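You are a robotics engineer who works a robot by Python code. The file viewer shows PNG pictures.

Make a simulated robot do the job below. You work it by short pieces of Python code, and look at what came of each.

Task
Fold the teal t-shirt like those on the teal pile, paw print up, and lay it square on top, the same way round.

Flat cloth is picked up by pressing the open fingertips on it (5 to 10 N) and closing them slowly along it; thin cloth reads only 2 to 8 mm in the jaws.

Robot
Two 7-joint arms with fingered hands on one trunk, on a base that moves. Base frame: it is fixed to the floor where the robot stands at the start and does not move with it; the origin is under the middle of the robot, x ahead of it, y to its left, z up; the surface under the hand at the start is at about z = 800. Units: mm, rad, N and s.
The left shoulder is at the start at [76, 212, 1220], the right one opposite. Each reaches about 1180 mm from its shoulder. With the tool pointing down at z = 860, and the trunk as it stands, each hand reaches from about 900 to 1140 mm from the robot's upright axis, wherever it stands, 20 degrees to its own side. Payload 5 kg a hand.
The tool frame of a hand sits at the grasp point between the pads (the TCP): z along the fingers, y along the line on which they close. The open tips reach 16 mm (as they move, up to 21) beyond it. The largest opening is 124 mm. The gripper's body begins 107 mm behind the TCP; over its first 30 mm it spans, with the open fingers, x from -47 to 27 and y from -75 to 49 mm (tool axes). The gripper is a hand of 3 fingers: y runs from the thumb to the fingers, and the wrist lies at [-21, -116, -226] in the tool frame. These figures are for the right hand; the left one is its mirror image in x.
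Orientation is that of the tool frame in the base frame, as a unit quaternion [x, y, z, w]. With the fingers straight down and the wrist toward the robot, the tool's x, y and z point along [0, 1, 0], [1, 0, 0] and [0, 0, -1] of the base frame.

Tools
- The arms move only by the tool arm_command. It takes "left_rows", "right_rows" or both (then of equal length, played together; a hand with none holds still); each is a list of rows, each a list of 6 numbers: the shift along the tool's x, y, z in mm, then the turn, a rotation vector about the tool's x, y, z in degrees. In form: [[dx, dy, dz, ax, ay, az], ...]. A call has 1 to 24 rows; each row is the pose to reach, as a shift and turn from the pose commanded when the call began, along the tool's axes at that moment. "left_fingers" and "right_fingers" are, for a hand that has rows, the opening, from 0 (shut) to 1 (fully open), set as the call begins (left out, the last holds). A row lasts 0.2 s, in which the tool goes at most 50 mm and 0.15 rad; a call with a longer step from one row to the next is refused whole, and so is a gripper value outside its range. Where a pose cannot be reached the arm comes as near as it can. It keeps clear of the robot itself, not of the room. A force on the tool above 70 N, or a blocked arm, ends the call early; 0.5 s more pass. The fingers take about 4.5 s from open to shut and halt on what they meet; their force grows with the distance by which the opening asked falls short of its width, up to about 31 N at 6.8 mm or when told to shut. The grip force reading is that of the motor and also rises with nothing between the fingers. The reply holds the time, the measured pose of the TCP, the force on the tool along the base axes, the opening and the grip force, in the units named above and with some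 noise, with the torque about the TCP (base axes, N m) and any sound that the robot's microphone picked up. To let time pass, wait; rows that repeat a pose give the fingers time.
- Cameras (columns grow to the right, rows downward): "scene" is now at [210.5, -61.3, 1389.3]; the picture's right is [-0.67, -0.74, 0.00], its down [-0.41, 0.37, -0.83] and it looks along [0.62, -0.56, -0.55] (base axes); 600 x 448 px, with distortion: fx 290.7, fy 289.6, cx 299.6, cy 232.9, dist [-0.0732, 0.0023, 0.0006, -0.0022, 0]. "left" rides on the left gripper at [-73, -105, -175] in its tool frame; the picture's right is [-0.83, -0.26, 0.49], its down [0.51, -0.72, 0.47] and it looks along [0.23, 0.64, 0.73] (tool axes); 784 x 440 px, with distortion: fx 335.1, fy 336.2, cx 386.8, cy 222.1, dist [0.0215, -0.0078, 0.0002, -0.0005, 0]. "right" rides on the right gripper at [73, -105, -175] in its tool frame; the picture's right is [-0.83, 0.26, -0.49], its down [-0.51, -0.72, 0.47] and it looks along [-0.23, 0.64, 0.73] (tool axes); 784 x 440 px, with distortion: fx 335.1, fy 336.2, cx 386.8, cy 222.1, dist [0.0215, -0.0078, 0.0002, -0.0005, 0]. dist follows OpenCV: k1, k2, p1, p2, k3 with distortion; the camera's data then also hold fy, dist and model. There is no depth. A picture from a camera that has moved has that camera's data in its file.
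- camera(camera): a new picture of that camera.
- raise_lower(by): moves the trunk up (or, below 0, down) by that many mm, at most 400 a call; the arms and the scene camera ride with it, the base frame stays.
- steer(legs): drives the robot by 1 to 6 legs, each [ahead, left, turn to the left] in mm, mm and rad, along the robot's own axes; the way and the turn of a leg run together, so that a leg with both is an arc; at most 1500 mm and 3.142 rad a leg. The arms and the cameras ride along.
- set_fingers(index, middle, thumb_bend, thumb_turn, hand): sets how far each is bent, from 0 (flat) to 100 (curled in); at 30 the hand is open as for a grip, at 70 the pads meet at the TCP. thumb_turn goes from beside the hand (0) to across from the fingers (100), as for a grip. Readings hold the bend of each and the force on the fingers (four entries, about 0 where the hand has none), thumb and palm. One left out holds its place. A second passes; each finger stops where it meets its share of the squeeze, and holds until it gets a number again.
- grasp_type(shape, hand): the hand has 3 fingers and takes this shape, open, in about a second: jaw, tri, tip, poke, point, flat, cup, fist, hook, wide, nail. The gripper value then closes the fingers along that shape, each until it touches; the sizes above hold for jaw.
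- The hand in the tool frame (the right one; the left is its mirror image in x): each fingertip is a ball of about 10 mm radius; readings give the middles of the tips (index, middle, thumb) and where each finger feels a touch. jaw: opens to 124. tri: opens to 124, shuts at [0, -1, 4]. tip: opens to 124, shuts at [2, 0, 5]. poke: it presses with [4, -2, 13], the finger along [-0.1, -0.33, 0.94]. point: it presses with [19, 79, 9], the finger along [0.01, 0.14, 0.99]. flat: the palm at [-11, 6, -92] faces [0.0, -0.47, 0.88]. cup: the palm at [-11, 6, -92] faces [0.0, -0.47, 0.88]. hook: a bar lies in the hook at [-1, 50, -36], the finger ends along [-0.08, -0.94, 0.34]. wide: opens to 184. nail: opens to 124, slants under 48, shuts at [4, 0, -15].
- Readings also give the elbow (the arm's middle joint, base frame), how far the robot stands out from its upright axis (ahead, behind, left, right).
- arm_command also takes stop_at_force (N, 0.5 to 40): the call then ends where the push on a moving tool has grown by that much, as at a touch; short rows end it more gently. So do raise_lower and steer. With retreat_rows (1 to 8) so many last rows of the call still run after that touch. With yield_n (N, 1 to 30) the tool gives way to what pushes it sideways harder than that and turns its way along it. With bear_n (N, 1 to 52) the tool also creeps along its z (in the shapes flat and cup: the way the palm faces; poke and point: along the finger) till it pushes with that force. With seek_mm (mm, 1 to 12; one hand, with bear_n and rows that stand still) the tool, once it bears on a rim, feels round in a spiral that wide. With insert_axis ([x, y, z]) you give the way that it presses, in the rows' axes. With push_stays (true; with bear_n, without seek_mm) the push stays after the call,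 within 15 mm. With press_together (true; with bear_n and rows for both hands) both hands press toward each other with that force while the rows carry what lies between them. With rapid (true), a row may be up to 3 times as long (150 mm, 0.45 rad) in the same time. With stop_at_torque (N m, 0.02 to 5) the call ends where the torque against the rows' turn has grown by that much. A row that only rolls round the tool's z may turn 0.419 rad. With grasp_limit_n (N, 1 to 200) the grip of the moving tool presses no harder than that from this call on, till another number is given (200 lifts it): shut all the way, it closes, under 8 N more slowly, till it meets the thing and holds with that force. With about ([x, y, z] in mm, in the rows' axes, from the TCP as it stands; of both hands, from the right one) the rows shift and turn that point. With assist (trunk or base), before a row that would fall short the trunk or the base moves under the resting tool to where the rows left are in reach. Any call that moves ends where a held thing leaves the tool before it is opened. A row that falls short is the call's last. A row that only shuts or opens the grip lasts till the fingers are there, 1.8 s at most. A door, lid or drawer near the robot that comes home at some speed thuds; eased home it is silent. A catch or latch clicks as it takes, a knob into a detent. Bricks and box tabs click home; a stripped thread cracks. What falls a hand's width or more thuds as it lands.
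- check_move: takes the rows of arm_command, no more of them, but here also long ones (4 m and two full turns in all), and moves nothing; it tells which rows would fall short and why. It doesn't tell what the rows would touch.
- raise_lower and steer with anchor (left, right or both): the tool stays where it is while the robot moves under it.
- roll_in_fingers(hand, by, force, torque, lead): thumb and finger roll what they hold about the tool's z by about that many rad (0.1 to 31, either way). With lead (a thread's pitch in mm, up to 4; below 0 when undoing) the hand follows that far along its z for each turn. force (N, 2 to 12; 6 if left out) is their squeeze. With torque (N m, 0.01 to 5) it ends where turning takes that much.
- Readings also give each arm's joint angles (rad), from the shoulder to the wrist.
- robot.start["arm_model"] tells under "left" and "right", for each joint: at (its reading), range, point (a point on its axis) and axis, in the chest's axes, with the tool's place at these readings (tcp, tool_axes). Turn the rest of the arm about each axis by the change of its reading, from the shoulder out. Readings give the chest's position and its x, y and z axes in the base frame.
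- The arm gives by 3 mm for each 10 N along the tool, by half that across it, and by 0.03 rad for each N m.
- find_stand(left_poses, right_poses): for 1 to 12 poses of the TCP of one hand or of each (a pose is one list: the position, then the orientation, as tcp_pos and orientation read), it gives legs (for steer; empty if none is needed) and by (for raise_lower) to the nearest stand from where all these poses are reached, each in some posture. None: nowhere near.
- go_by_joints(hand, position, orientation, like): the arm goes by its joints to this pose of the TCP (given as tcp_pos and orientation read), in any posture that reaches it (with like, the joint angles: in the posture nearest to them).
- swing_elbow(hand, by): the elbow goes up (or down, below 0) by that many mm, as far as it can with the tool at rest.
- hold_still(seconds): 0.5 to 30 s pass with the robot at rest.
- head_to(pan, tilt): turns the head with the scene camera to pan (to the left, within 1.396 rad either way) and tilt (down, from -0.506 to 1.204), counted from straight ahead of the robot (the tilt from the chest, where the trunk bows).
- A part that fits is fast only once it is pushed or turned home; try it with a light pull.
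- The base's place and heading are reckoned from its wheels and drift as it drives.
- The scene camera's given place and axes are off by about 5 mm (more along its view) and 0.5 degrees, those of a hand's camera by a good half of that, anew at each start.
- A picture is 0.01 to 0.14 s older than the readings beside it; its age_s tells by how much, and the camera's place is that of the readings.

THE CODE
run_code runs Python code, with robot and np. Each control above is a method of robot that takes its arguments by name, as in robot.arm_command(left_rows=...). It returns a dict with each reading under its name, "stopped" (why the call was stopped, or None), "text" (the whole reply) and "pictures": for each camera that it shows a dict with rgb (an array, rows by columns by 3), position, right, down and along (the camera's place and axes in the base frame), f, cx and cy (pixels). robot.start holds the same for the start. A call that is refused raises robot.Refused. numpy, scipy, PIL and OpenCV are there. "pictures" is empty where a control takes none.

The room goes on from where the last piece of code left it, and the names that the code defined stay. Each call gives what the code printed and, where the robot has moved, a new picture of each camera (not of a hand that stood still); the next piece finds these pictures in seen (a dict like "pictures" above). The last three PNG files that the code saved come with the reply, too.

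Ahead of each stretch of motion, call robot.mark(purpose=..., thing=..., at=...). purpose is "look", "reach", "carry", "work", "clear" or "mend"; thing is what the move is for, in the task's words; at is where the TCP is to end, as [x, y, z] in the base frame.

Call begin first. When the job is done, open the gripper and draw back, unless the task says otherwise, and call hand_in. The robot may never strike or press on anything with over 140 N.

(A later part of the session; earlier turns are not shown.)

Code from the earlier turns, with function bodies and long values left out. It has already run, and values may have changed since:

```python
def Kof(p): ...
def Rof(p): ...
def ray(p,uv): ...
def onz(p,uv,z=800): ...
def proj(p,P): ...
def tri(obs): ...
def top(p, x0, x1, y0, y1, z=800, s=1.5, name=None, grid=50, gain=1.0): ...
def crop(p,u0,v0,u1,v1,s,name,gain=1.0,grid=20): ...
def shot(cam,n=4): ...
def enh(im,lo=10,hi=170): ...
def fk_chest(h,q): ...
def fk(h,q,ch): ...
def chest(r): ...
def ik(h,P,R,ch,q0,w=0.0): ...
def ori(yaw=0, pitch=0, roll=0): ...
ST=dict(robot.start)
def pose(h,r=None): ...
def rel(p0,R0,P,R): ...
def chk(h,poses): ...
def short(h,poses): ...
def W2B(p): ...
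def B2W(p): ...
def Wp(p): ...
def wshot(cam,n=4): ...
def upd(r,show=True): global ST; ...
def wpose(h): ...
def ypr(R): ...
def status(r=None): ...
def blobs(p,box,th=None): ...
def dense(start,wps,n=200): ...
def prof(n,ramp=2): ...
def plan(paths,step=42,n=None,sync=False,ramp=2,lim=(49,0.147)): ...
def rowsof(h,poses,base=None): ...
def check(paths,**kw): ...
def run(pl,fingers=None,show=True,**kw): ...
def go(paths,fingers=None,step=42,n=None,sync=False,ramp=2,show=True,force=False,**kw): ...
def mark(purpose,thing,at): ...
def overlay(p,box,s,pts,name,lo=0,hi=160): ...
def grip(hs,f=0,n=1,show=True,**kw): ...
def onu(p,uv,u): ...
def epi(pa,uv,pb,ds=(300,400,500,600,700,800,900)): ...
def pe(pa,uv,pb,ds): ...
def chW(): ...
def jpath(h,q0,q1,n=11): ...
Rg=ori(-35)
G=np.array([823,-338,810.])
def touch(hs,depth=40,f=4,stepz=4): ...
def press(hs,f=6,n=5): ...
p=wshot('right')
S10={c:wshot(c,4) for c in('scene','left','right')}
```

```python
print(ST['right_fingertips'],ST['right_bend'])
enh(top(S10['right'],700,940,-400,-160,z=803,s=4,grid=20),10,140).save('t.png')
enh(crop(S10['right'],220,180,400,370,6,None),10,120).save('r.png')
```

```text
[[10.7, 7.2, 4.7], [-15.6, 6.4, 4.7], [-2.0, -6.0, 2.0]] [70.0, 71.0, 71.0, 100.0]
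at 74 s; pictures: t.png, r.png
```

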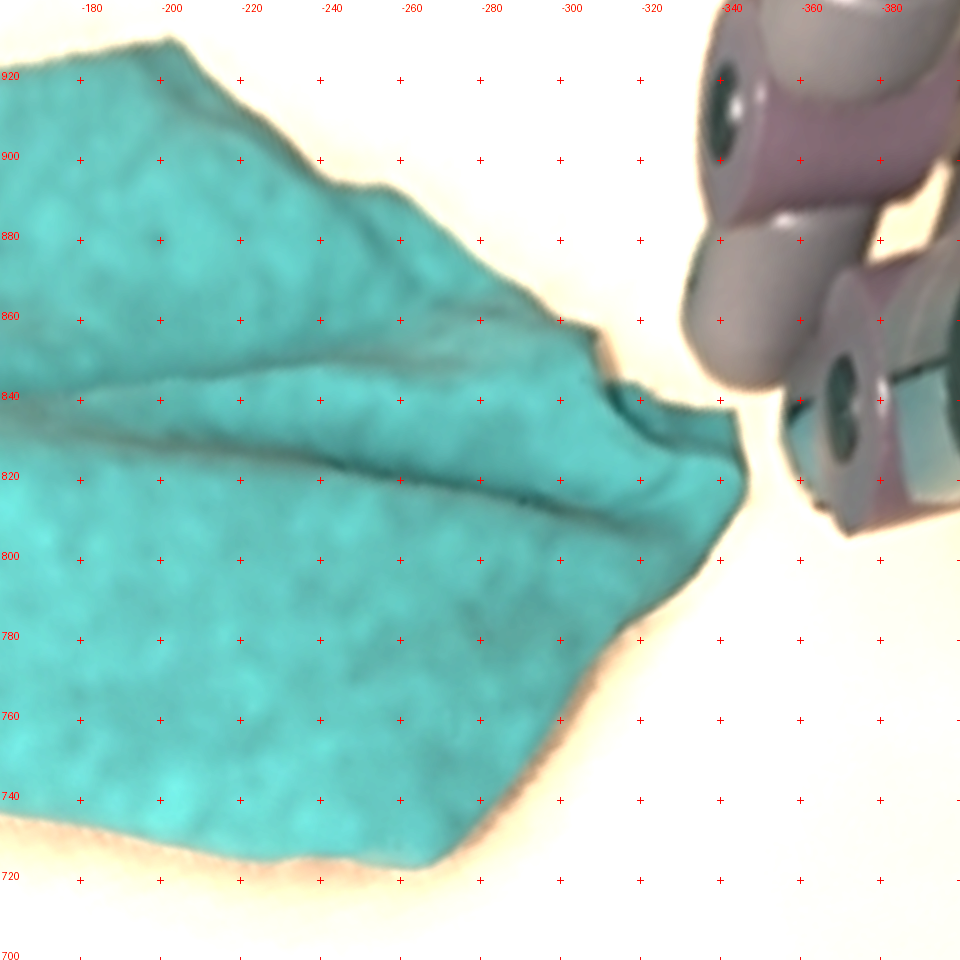

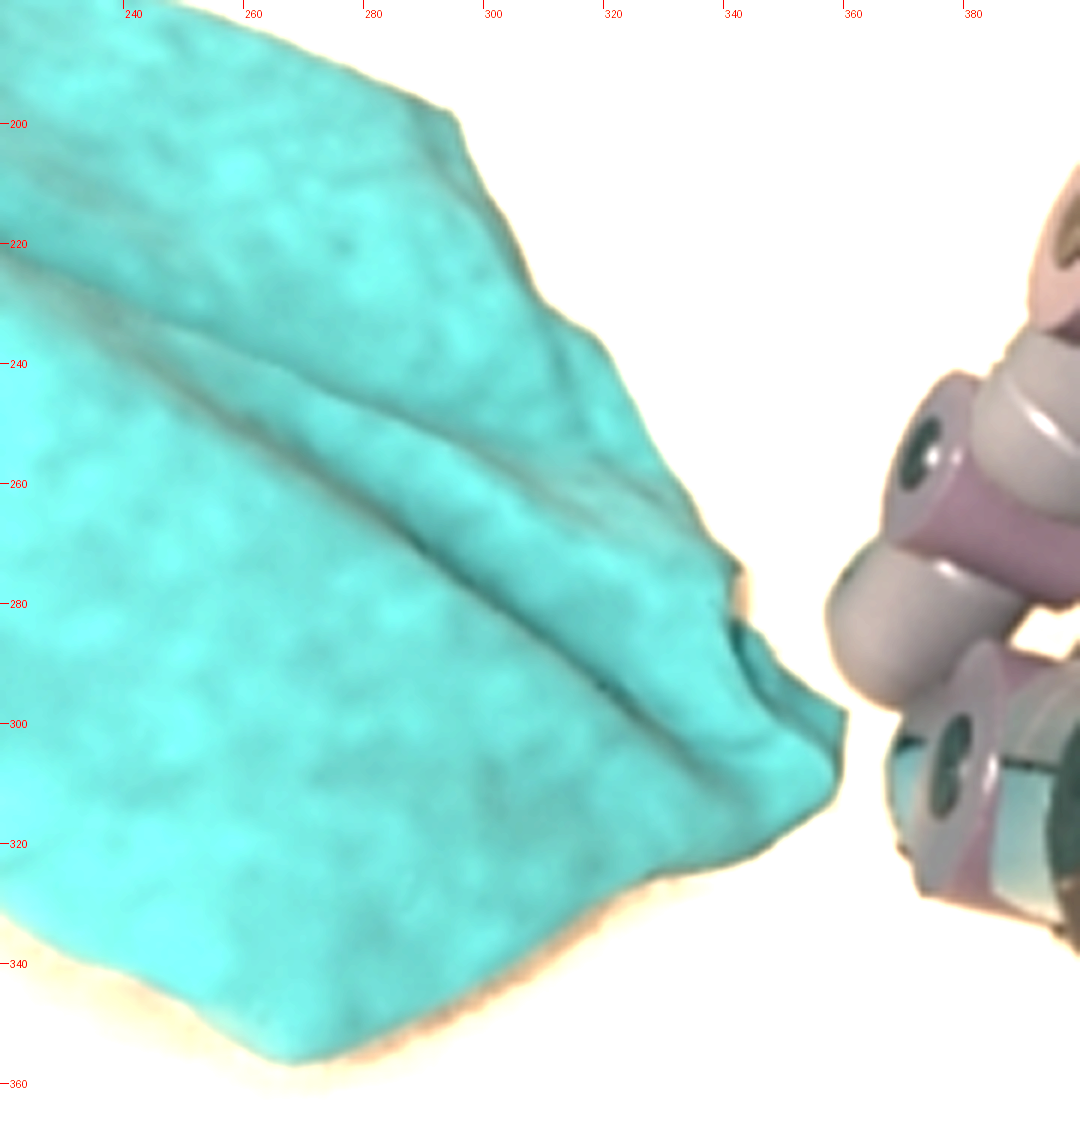

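```python
Rg=ori(-10); G=np.array([820,-306,830.])
mark('mend','teal t-shirt hem corner',[820,-306,820])
r=go({'right':[([810,-305,880],Rg),(G,Rg)]},fingers={'right':0.45},step=30)
r=press(['right'],8,6)
p=wshot('right',2); enh(crop(p,260,200,460,440,4,None),0,130).save('r0.png')
r=grip(['right'],0,n=4,bear_n=8)
print(ST['right_fingertips'])
p=wshot('right',2); enh(crop(p,260,200,460,440,4,None),0,130).save('r1.png')
```

```text
9 rows: every row is in reach
left [ 810.1  370.1 1074.8] ypr [-60.   -0.1  -0.1] F [ 0.6 -0.  -0.2] w 62.0 gf 0.0 ff [0.0, 0.0, 0.0, 0.1, 0.0, 0.1] elb [ 372.7  640.  1190.7]
right [ 820.2 -305.9  829.5] ypr [-10.1  -0.2   0.1] F [0.2 0.1 0.3] w 54.2 gf 0.0 ff [0.1, 0.1, 0.0, 0.1, 0.0, 0.0] elb [ 466.5 -553.1 1338. ]
t 76.5
left [ 809.6  370.1 1074.9] ypr [-60.   -0.   -0.1] F [ 0.3  0.1 -0.4] w 62.0 gf 0.1 ff [0.0, 0.0, 0.0, 0.0, 0.1, 0.0] elb [ 372.7  640.  1190.7]
right [ 820.2 -305.3  820.7] ypr [-10.1   0.2   0.3] F [-0.3 -0.3  7. ] w 55.5 gf 0.1 ff [3.2, 1.3, 0.0, 0.0, 0.1, 0.0] elb [ 469.4 -552.5 1330.9]
t 78.0
left [ 809.2  370.4 1075.2] ypr [-60.   -0.   -0.1] F [ 0.3  0.1 -0.3] w 62.0 gf 0.0 ff [0.1, 0.1, 0.0, 0.1, 0.0, 0.0] elb [ 372.3  641.3 1191.2]
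right [ 820.1 -304.9  820.7] ypr [-9.9 -0.2  0.1] F [-1.7  1.1  9.2] w 0.0 gf 31.0 ff [0.0, 0.0, 0.0, 0.1, 0.1, 0.1] elb [ 469.3 -551.9 1332.2]
t 81.7
[[8.6, 2.2, 5.4], [-16.9, 2.1, 5.2], [0.2, -21.6, 3.8]]
at 82 s; pictures: scene, right, r0.png, r1.png
```

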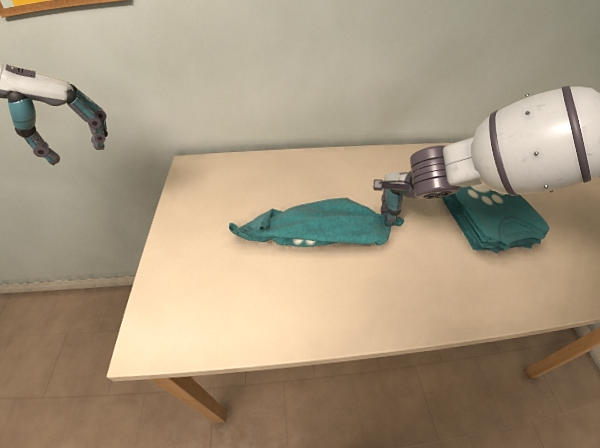

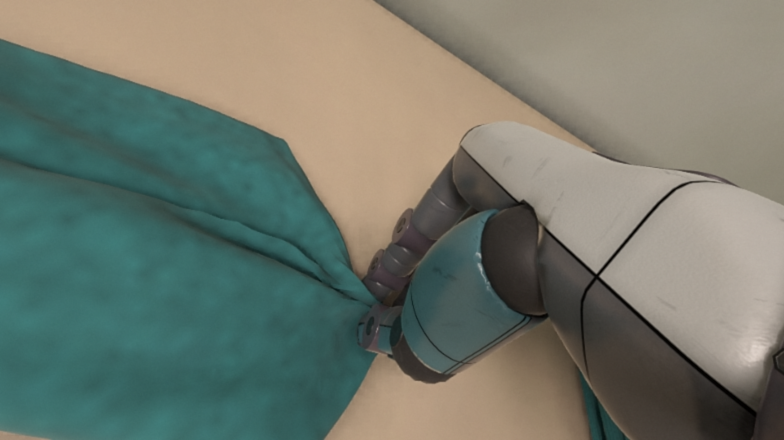

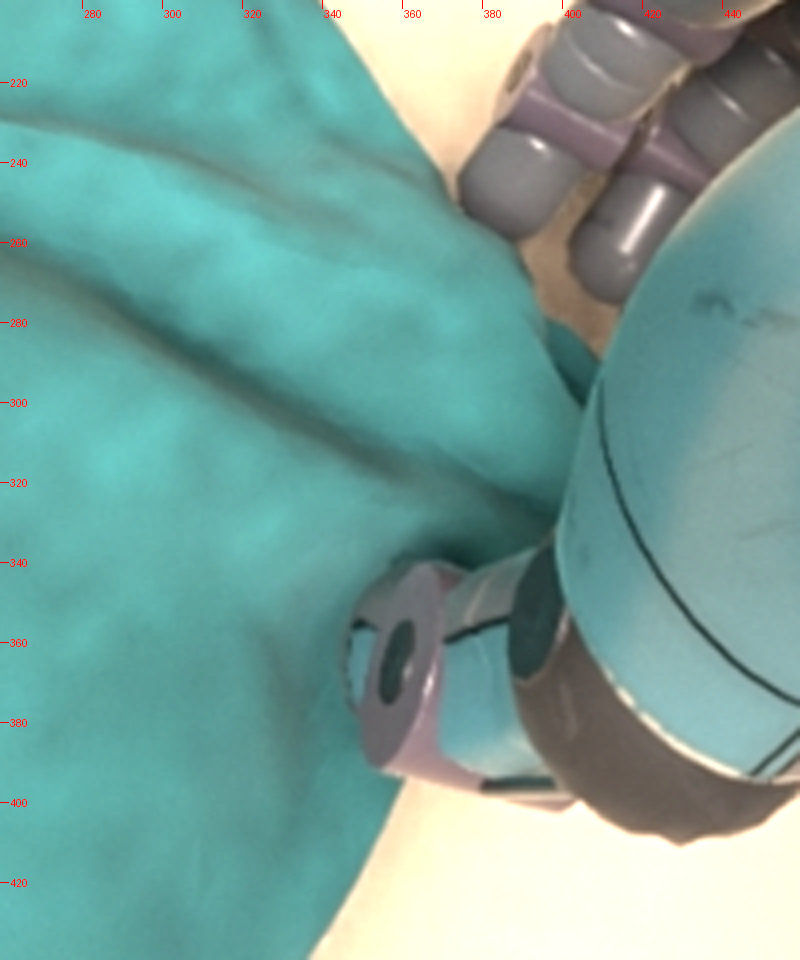

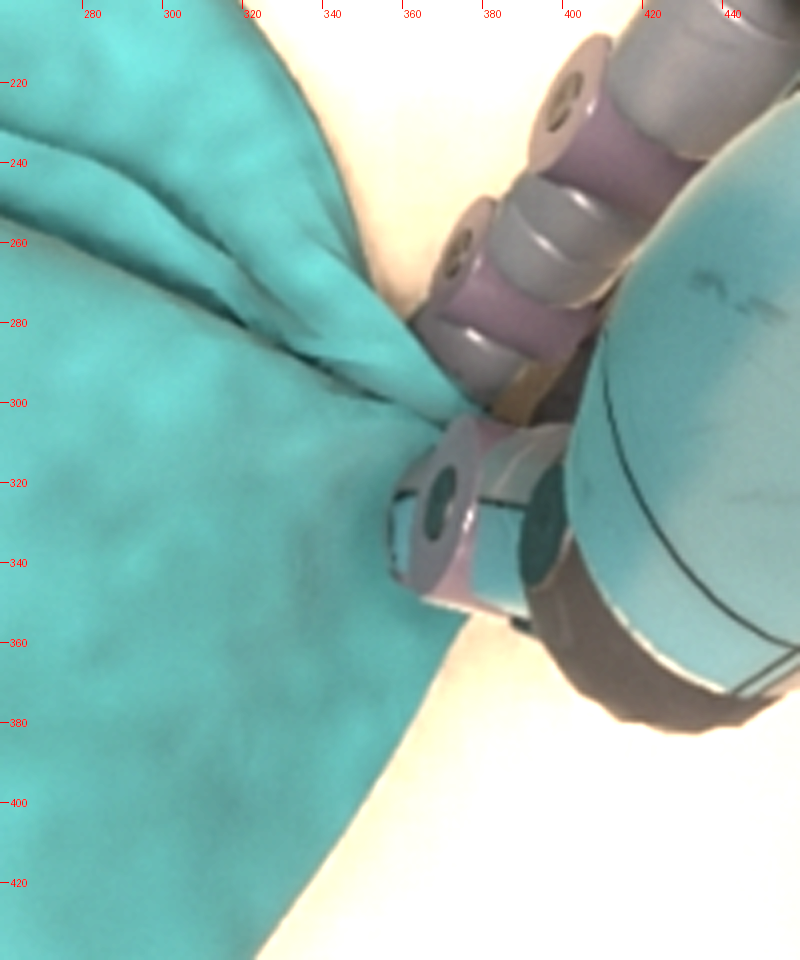

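```python
mark('work','teal t-shirt',[730,-280,1000])
r=go({'right':[([817,-303,860],ori(-10)),([730,-280,1000],ori(0,5))]},step=28)
print(ST['right_fingertips'])
S10={c:wshot(c,4) for c in('scene','left','right')}
enh(crop(S10['scene'],215,120,455,280,6,None),10,170).save('s.png')
enh(crop(S10['left'],400,0,620,200,5,None),10,170).save('l.png')
```

```text
10 rows: every row is in reach
left [ 809.7  370.1 1075.1] ypr [-60.   -0.   -0.1] F [ 0.3  0.2 -0.2] w 62.0 gf 0.1 ff [0.0, 0.0, 0.1, 0.0, 0.1, 0.0] elb [ 372.3  641.3 1191.2]
right [ 728.9 -280.3  995.4] ypr [0.1 5.2 0. ] F [ 0.   0.6 -0.5] w 0.0 gf 31.2 ff [0.1, 0.1, 0.0, 0.1, 0.0, 0.0] elb [ 341.2 -611.9 1401. ]
t 84.2
[[8.6, 2.2, 5.4], [-16.1, 1.2, 5.5], [1.2, -19.9, 3.8]]
at 85 s; pictures: scene, right, s.png, l.png
```

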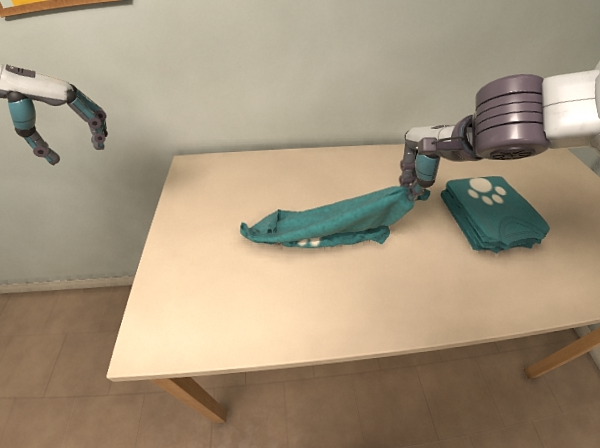

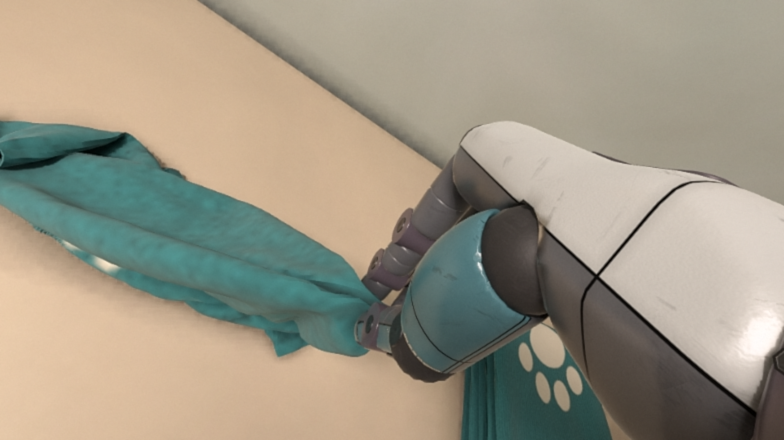

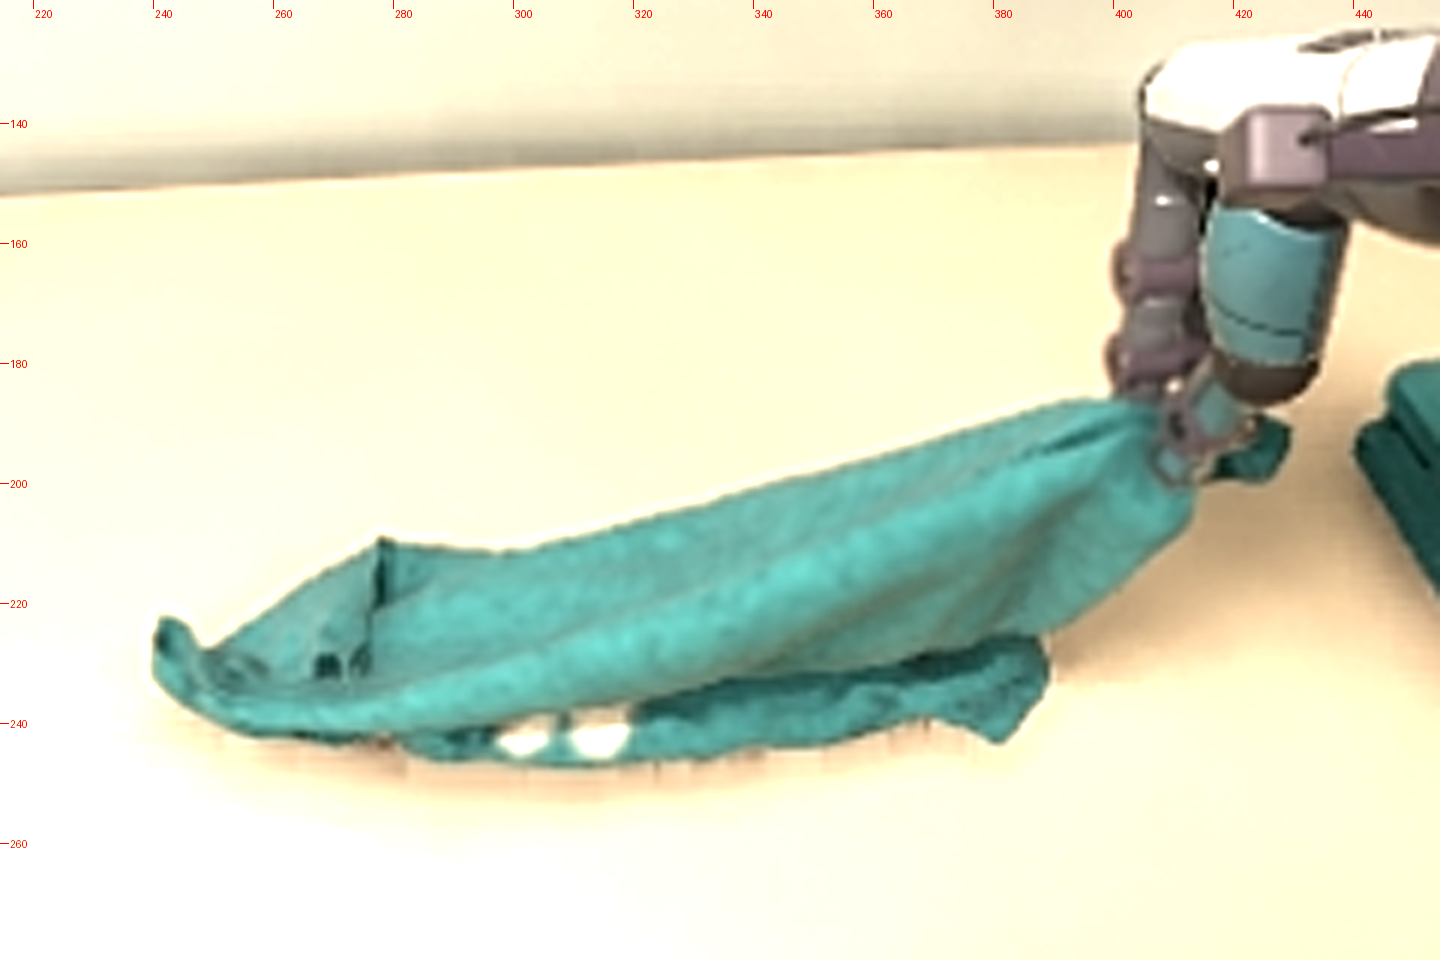

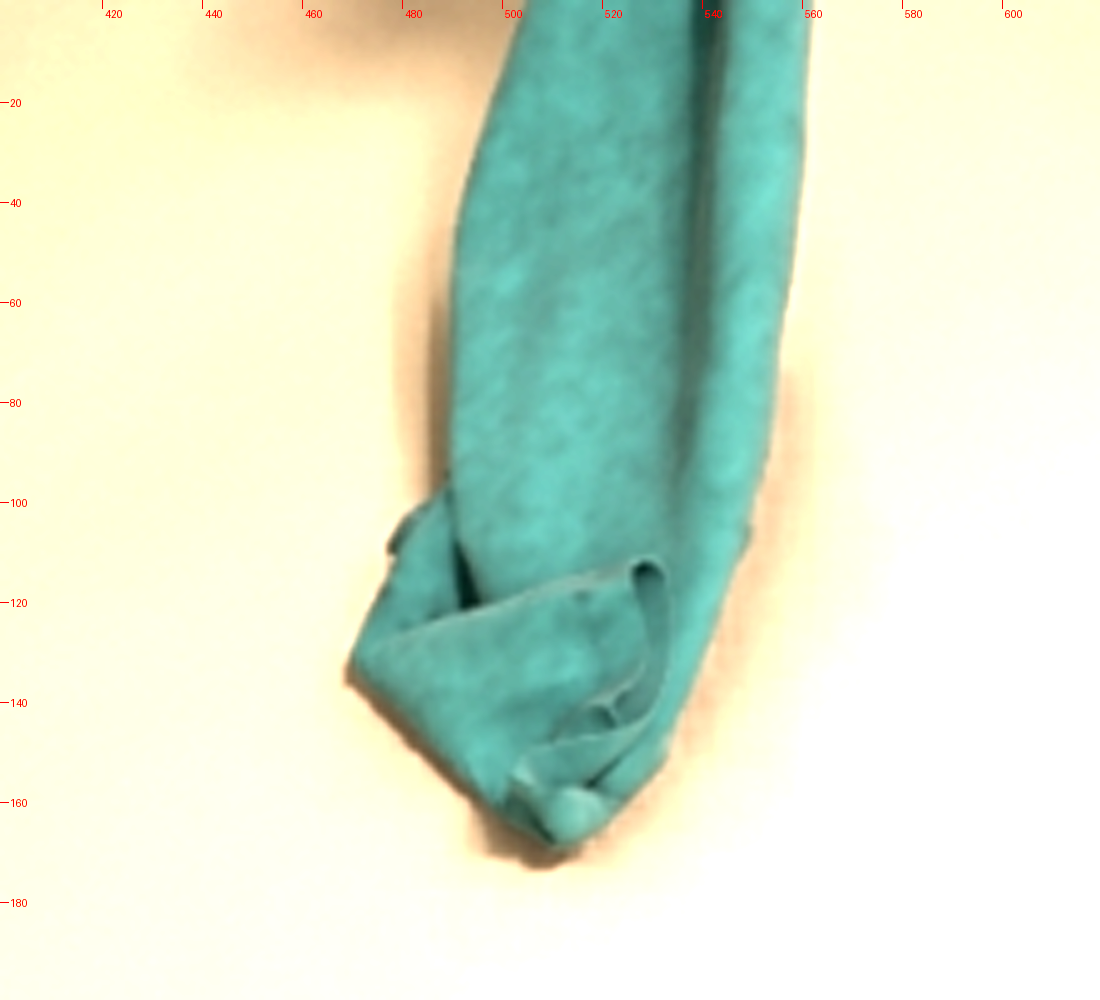

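```python
mark('work','teal t-shirt',[760,-120,1390])
pa={'right':[([745,-190,1150],ori(25,10)),([760,-120,1390],ori(70,30))],
    'left':[([790,330,1110],ori(-70,15)),([760,270,1150],ori(-80,35))]}
r=go(pa,step=34,sync=True)
mark('look','teal t-shirt',[760,-120,1390])
r=upd(robot.head_to(pan=-0.05,tilt=0.55),False)
S11={c:wshot(c,4) for c in('scene','left','right')}
enh(crop(S11['scene'],220,30,460,380,3,None),10,170).save('s.png')
print(ST['right_joint angles'])
```

```text
16 rows: every row is in reach
left [ 760.1  269.8 1149.5] ypr [-79.8  34.7   0. ] F [-0.5  1.2 -0.3] w 62.0 gf 0.0 ff [0.1, 0.1, 0.1, 0.0, 0.0, 0.0] elb [ 342.8  651.3 1158.1]
right [ 761.6 -120.  1389.9] ypr [69.8 29.9  0.1] F [ 0.8  0.7 -1.5] w 0.0 gf 30.9 ff [0.0, 0.0, 0.0, 0.0, 0.0, 0.1] elb [ 379.  -592.5 1397.9]
t 88.2
[-0.37, 2.145, 1.311, 1.747, 2.608, -0.806, -0.639]
at 91 s; pictures: scene, right, left, s.png
```

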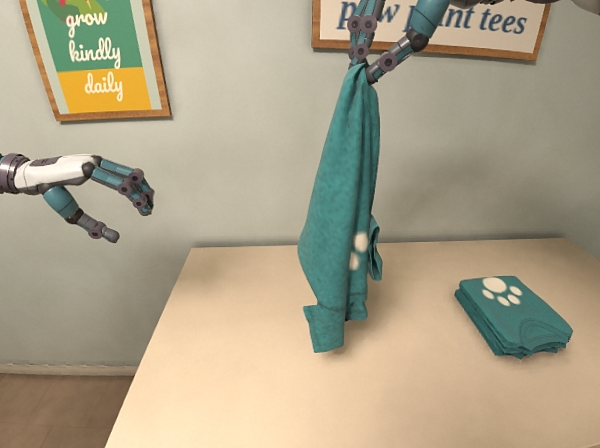

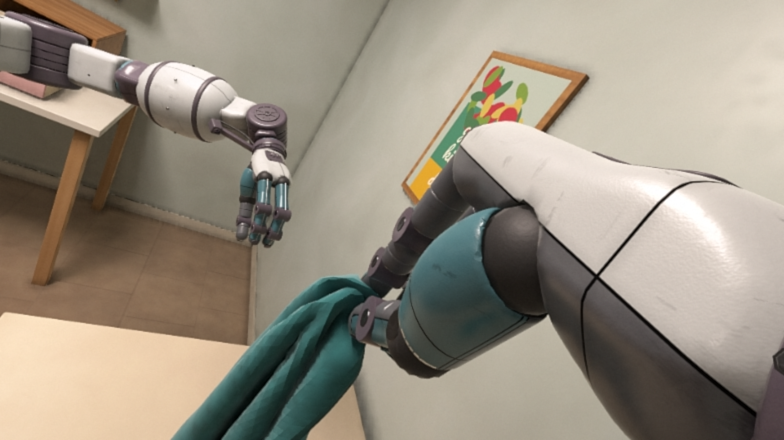

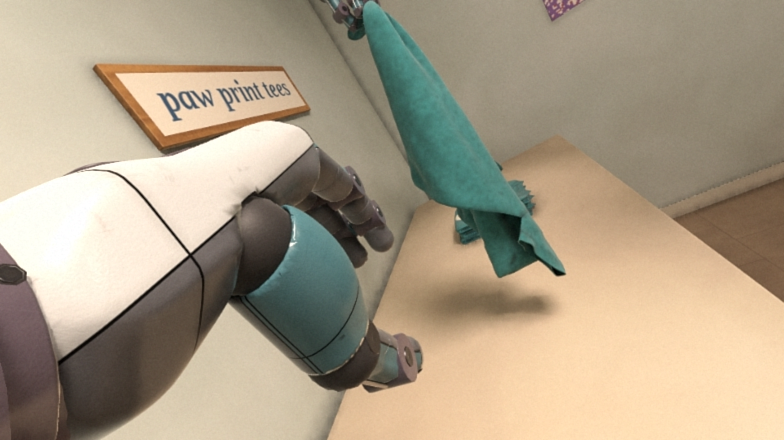

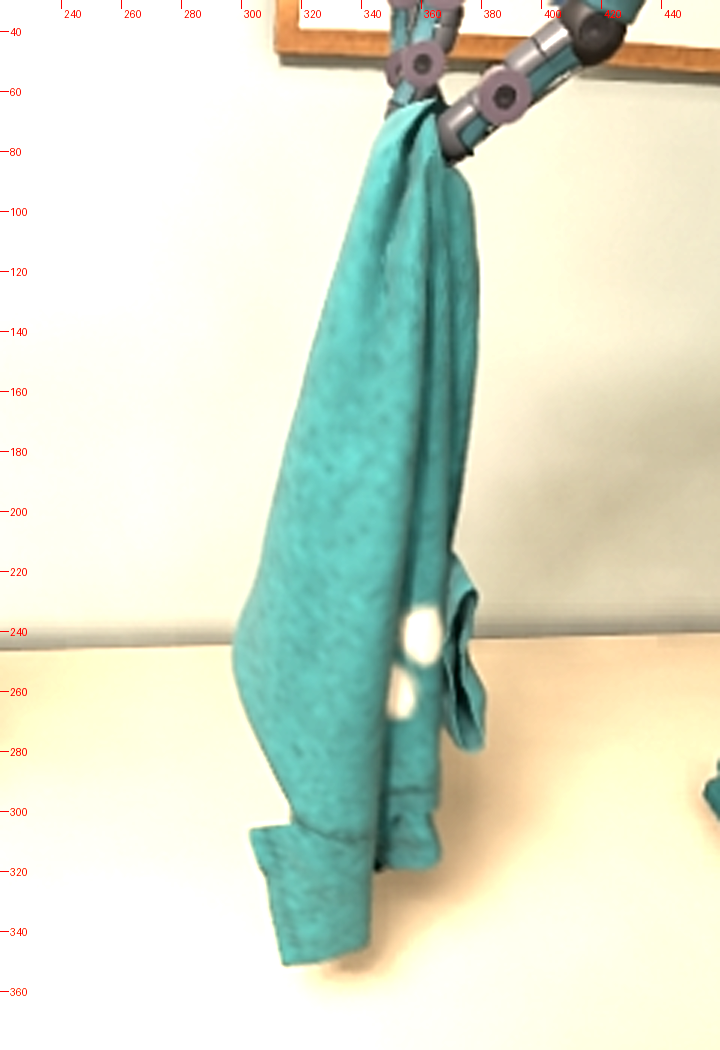

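```python
enh(crop(S11['left'],340,0,590,290,4,None),10,170).save('l.png')
for uv in [(412,172),(430,197),(460,208),(498,277),(565,274)]:
    pe(S11['left'],uv,S11['scene'],(420,470,520,570,620,670))
```

```text
(412, 172) [ 766.   40. 1166.]->[260. 208.] | [ 780.   -7. 1158.]->[288. 208.] | [ 793.  -55. 1150.]->[313. 208.] | [ 806. -102. 1142.]->[337. 208.] | [ 820. -150. 1134.]->[360. 208.] | [ 833. -197. 1126.]->[381. 208.]
(430, 197) [ 762.   47. 1129.]->[258. 228.] | [ 775.    1. 1116.]->[284. 229.] | [ 788.  -46. 1104.]->[309. 231.] | [ 801.  -93. 1092.]->[332. 232.] | [ 814. -140. 1079.]->[353. 233.] | [ 827. -186. 1067.]->[373. 235.]
(460, 208) [ 738.   50. 1099.]->[256. 250.] | [ 747.    4. 1083.]->[283. 253.] | [ 757.  -43. 1067.]->[308. 256.] | [ 767.  -89. 1051.]->[331. 259.] | [ 777. -135. 1036.]->[352. 261.] | [ 787. -182. 1020.]->[372. 264.]
(498, 277) [ 734.   89. 1015.]->[239. 287.] | [744.  47. 989.]->[263. 293.] | [753.   6. 964.]->[284. 298.] | [763. -36. 938.]->[304. 303.] | [772. -78. 912.]->[322. 308.] | [ 782. -120.  886.]->[339. 312.]
(565, 274) [669.  96. 992.]->[233. 322.] | [670.  55. 963.]->[257. 331.] | [672.  14. 935.]->[280. 340.] | [674. -27. 906.]->[302. 347.] | [675. -68. 878.]->[322. 355.] | [ 677. -109.  849.]->[341. 361.]
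at 91 s; pictures: l.png
```

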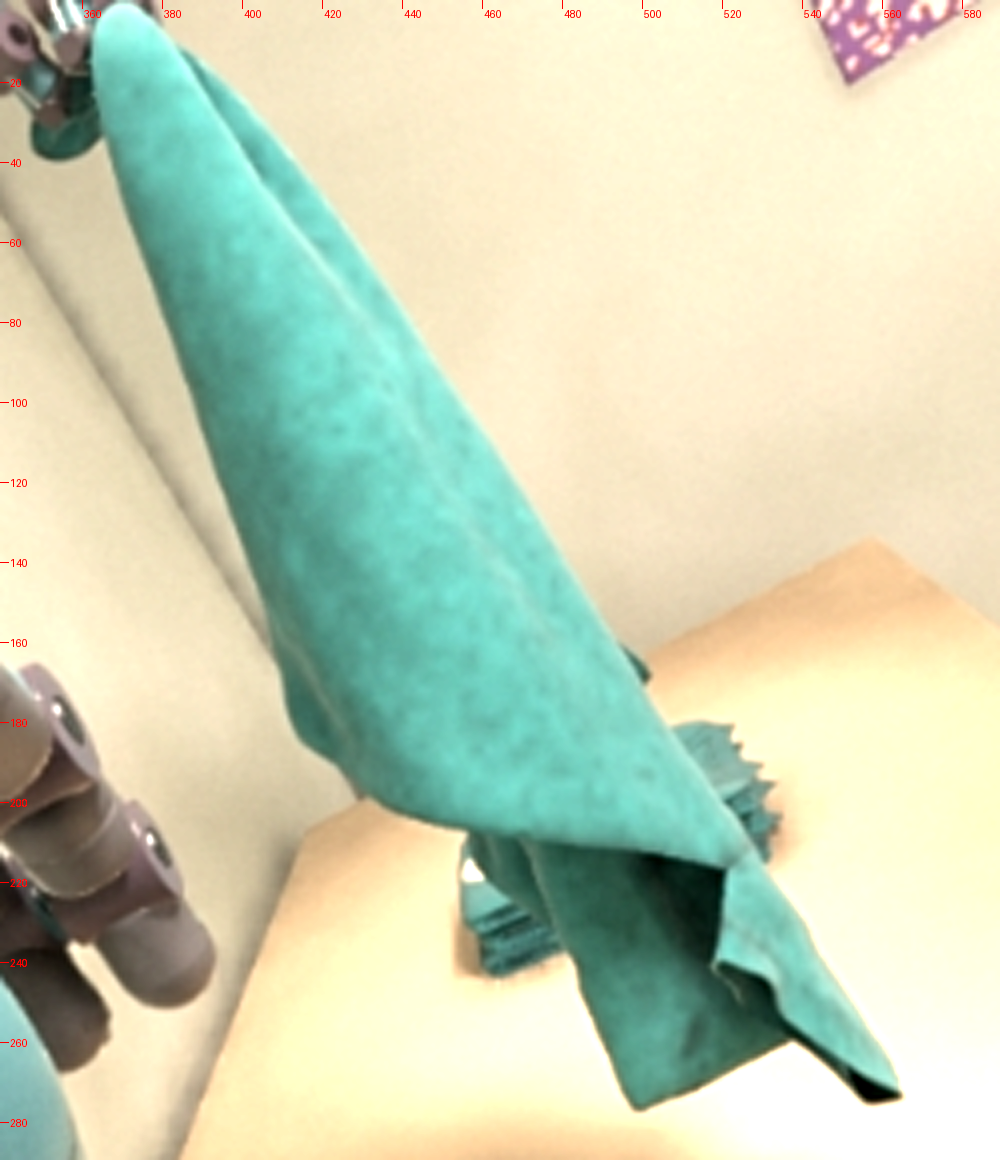

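```python
for P,y,pt in [([720,-120,1385],150,0),([720,-120,1385],140,10),([700,-120,1385],160,-10),([700,-120,1385],170,-20)]:
    print(P,y,pt); check({'right':[(P,ori(y,pt))]})
```

```text
[720, -120, 1385] 150 0
14 rows: right hand would fall short: row 13, 14 (row 13: joint 2 at its end (1 is at the shoulder); short by 3.0 mm and 0.105 rad; another posture of the arm reaches the last pose; with assist the robot looks for a place from which the rows are in reach)
[720, -120, 1385] 140 10
12 rows: every row is in reach
[700, -120, 1385] 160 -10
16 rows: right hand would fall short: row 15, 16 (row 15: joint 2, 6 at its end (1 is at the shoulder); short by 4.0 mm and 0.087 rad; another posture of the arm reaches the last pose; with assist the robot looks for a place from which the rows are in reach)
[700, -120, 1385] 170 -20
17 rows: right hand would fall short: row 17 (row 17: joint 2, 6 at its end (1 is at the shoulder); short by 3.0 mm and 0.052 rad; another posture of the arm reaches the last pose; with assist the robot looks for a place from which the rows are in reach)
at 91 s; pictures: scene
```

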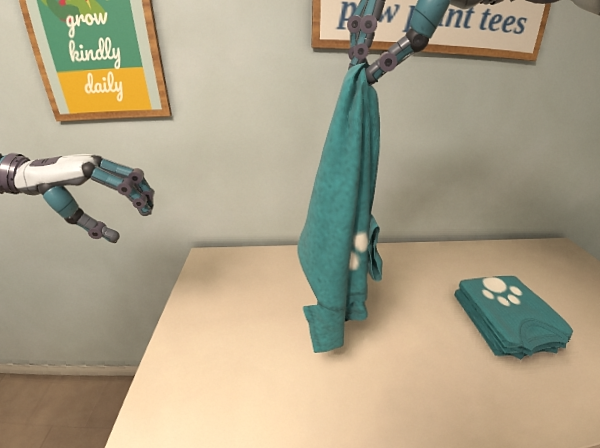

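```python
mark('work','teal t-shirt',[720,-120,1385])
r=go({'right':[([720,-120,1385],ori(140,10))]},step=36)
S12={c:wshot(c,4) for c in('scene','left')}
enh(crop(S12['scene'],220,30,460,400,3,None),10,170).save('s.png')
enh(crop(S12['left'],340,0,620,300,4,None),10,170).save('l.png')
print(ST['right_joint angles'])
```

```text
14 rows: every row is in reach
left [ 760.6  269.6 1149.3] ypr [-79.8  34.7   0. ] F [ 0.2  0.9 -0.3] w 62.0 gf 0.0 ff [0.0, 0.0, 0.0, 0.0, 0.0, 0.0] elb [ 342.8  651.3 1158.1]
right [ 720.3 -120.4 1384.7] ypr [140.2  10.   -0. ] F [-0.1  0.6 -1.2] w 0.0 gf 31.2 ff [0.0, 0.0, 0.0, 0.1, 0.0, 0.0] elb [ 528.1 -444.5 1404. ]
t 94.2
[-0.62, 2.557, 1.628, 1.248, 2.74, -1.944, -1.36]
at 96 s; pictures: scene, right, s.png, l.png
```

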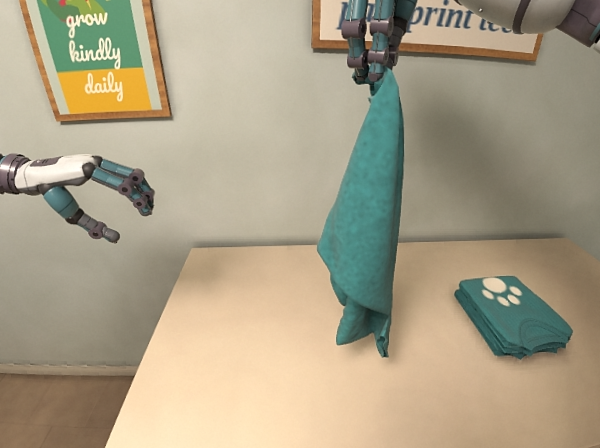

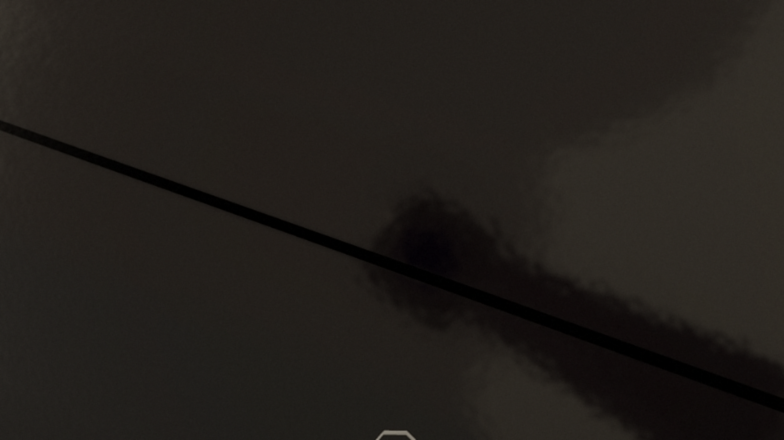

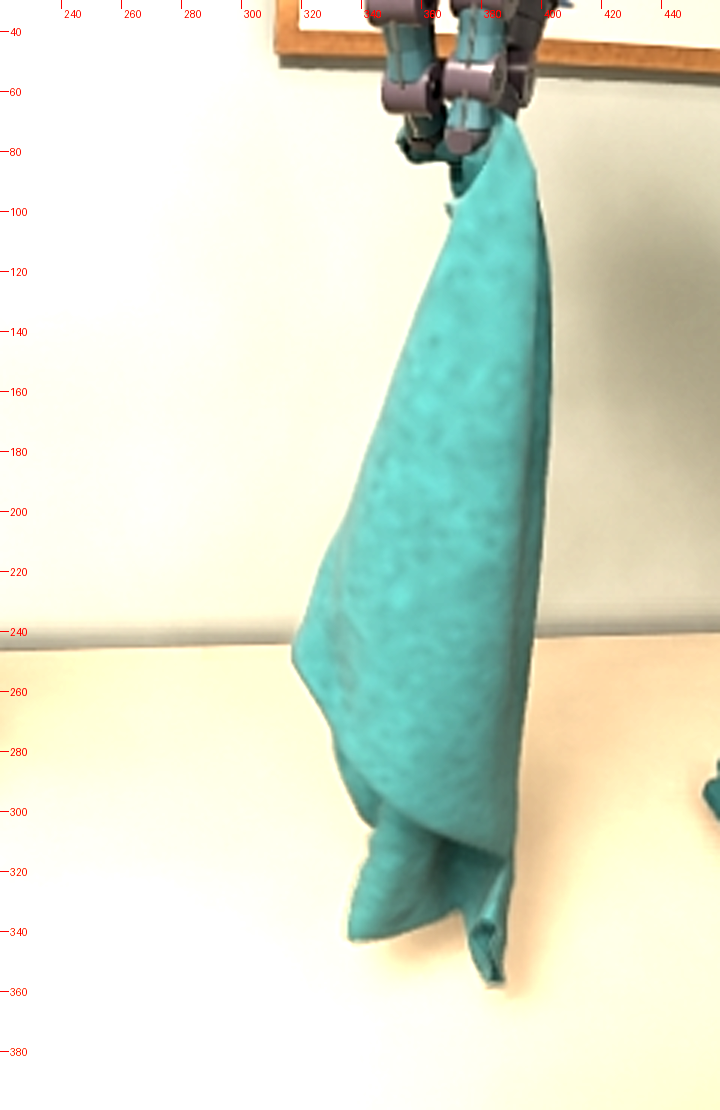

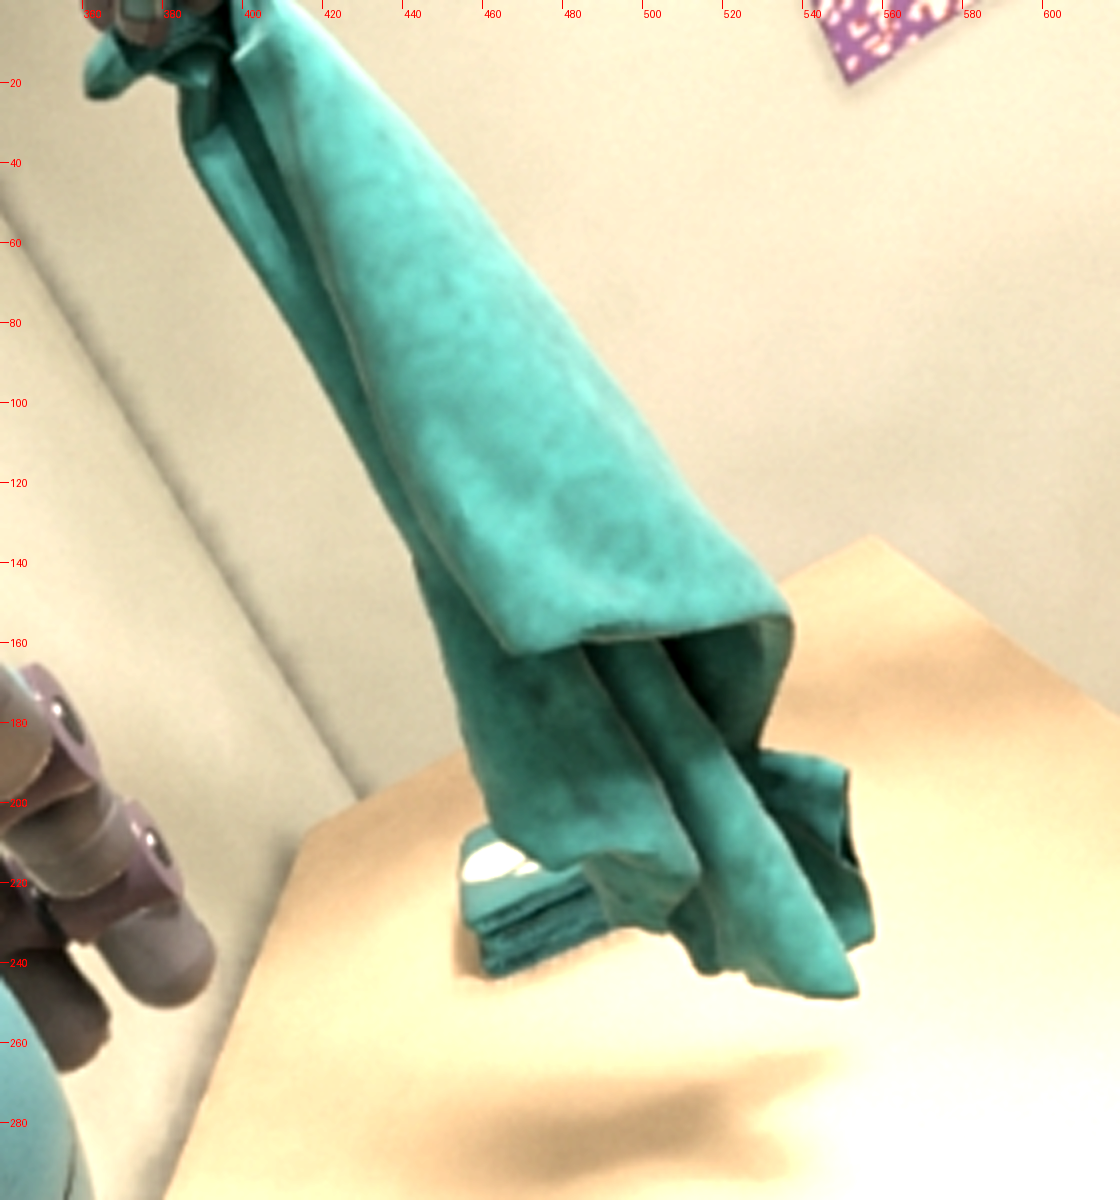

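```python
sc,lc=S12['scene'],S12['left']
print(tri([(sc,(317.5,248)),(lc,(468,162))]))
for uv in [(485,159),(510,158),(535,154),(450,138),(438,115),(470,140)]:
    pe(lc,uv,sc,(440,470,500,530,560))
```

```text
(array([ 713.3,  -54.7, 1118.4]), [2.3000428845284078, 2.3000428845281635])
(485, 159) [ 687.   13. 1128.]->[277. 252.] | [ 689.  -16. 1121.]->[295. 254.] | [ 692.  -45. 1114.]->[313. 257.] | [ 694.  -74. 1107.]->[330. 259.] | [ 696. -103. 1100.]->[347. 261.]
(510, 158) [ 662.   16. 1115.]->[275. 269.] | [ 662.  -13. 1107.]->[294. 272.] | [ 663.  -42. 1099.]->[313. 275.] | [ 663.  -71. 1091.]->[331. 278.] | [ 664. -100. 1083.]->[348. 281.]
(535, 154) [ 636.   19. 1105.]->[273. 285.] | [ 635.  -10. 1097.]->[293. 290.] | [ 633.  -39. 1088.]->[312. 294.] | [ 632.  -67. 1079.]->[331. 298.] | [ 631.  -96. 1071.]->[349. 302.]
(450, 138) [ 711.    7. 1172.]->[279. 220.] | [ 715.  -22. 1168.]->[298. 221.] | [ 719.  -52. 1164.]->[316. 221.] | [ 723.  -81. 1160.]->[334. 222.] | [ 726. -111. 1156.]->[351. 222.]
(438, 115) [ 710.    4. 1204.]->[281. 202.] | [ 714.  -26. 1202.]->[300. 202.] | [ 717.  -56. 1200.]->[320. 201.] | [ 721.  -85. 1198.]->[338. 201.] | [ 725. -115. 1196.]->[356. 201.]
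(470, 140) [ 692.    7. 1157.]->[280. 235.] | [ 694.  -22. 1152.]->[299. 236.] | [ 697.  -51. 1147.]->[317. 238.] | [ 699.  -81. 1142.]->[335. 239.] | [ 702. -110. 1137.]->[353. 240.]
at 96 s; pictures: none, as the robot has not moved
```

```python
def frame(z,y):
    z=np.array(z,float);z/=np.linalg.norm(z); y=np.array(y,float); y-=z*(y@z); y/=np.linalg.norm(y)
    return np.stack([np.cross(y,z),y,z],1)
Rg=frame([-0.70,-0.2,-0.68],[0.45,-0.85,-0.25]); G=np.array([699,-67,1128.]); print(ypr(Rg))
pre=G-80*Rg[:,2]
mark('reach','teal t-shirt hem corner',G)
r=go({'left':[([785,60,1190],ori(-65,0,-35)),(pre,Rg)]},fingers={'left':0.4},step=36)
S13={c:wshot(c,4) for c in('scene','left')}
overlay(S13['scene'],(220,100,460,340),4,[G,[713,-55,1118]],'s.png')
overlay(S13['left'],(330,100,630,400),3,[G,[713,-55,1118]],'l.png')
```

```text
[-61.  -13.6 -45.4]
13 rows: every row is in reach
left [ 754.6  -51.3 1183.6] ypr [-61.3 -13.6 -45.4] F [-0.7  0.6 -0.5] w 48.0 gf 0.1 ff [0.1, 0.1, 0.1, 0.0, 0.0, 0.0] elb [ 585.3  425.4 1244. ]
right [ 720.4 -120.2 1384.9] ypr [140.   10.    0.1] F [-0.4  0.4 -0.7] w 0.0 gf 31.2 ff [0.1, 0.1, 0.0, 0.0, 0.0, 0.0] elb [ 528.  -443.8 1404. ]
t 98.5
at 99 s; pictures: scene, left, s.png, l.png
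```

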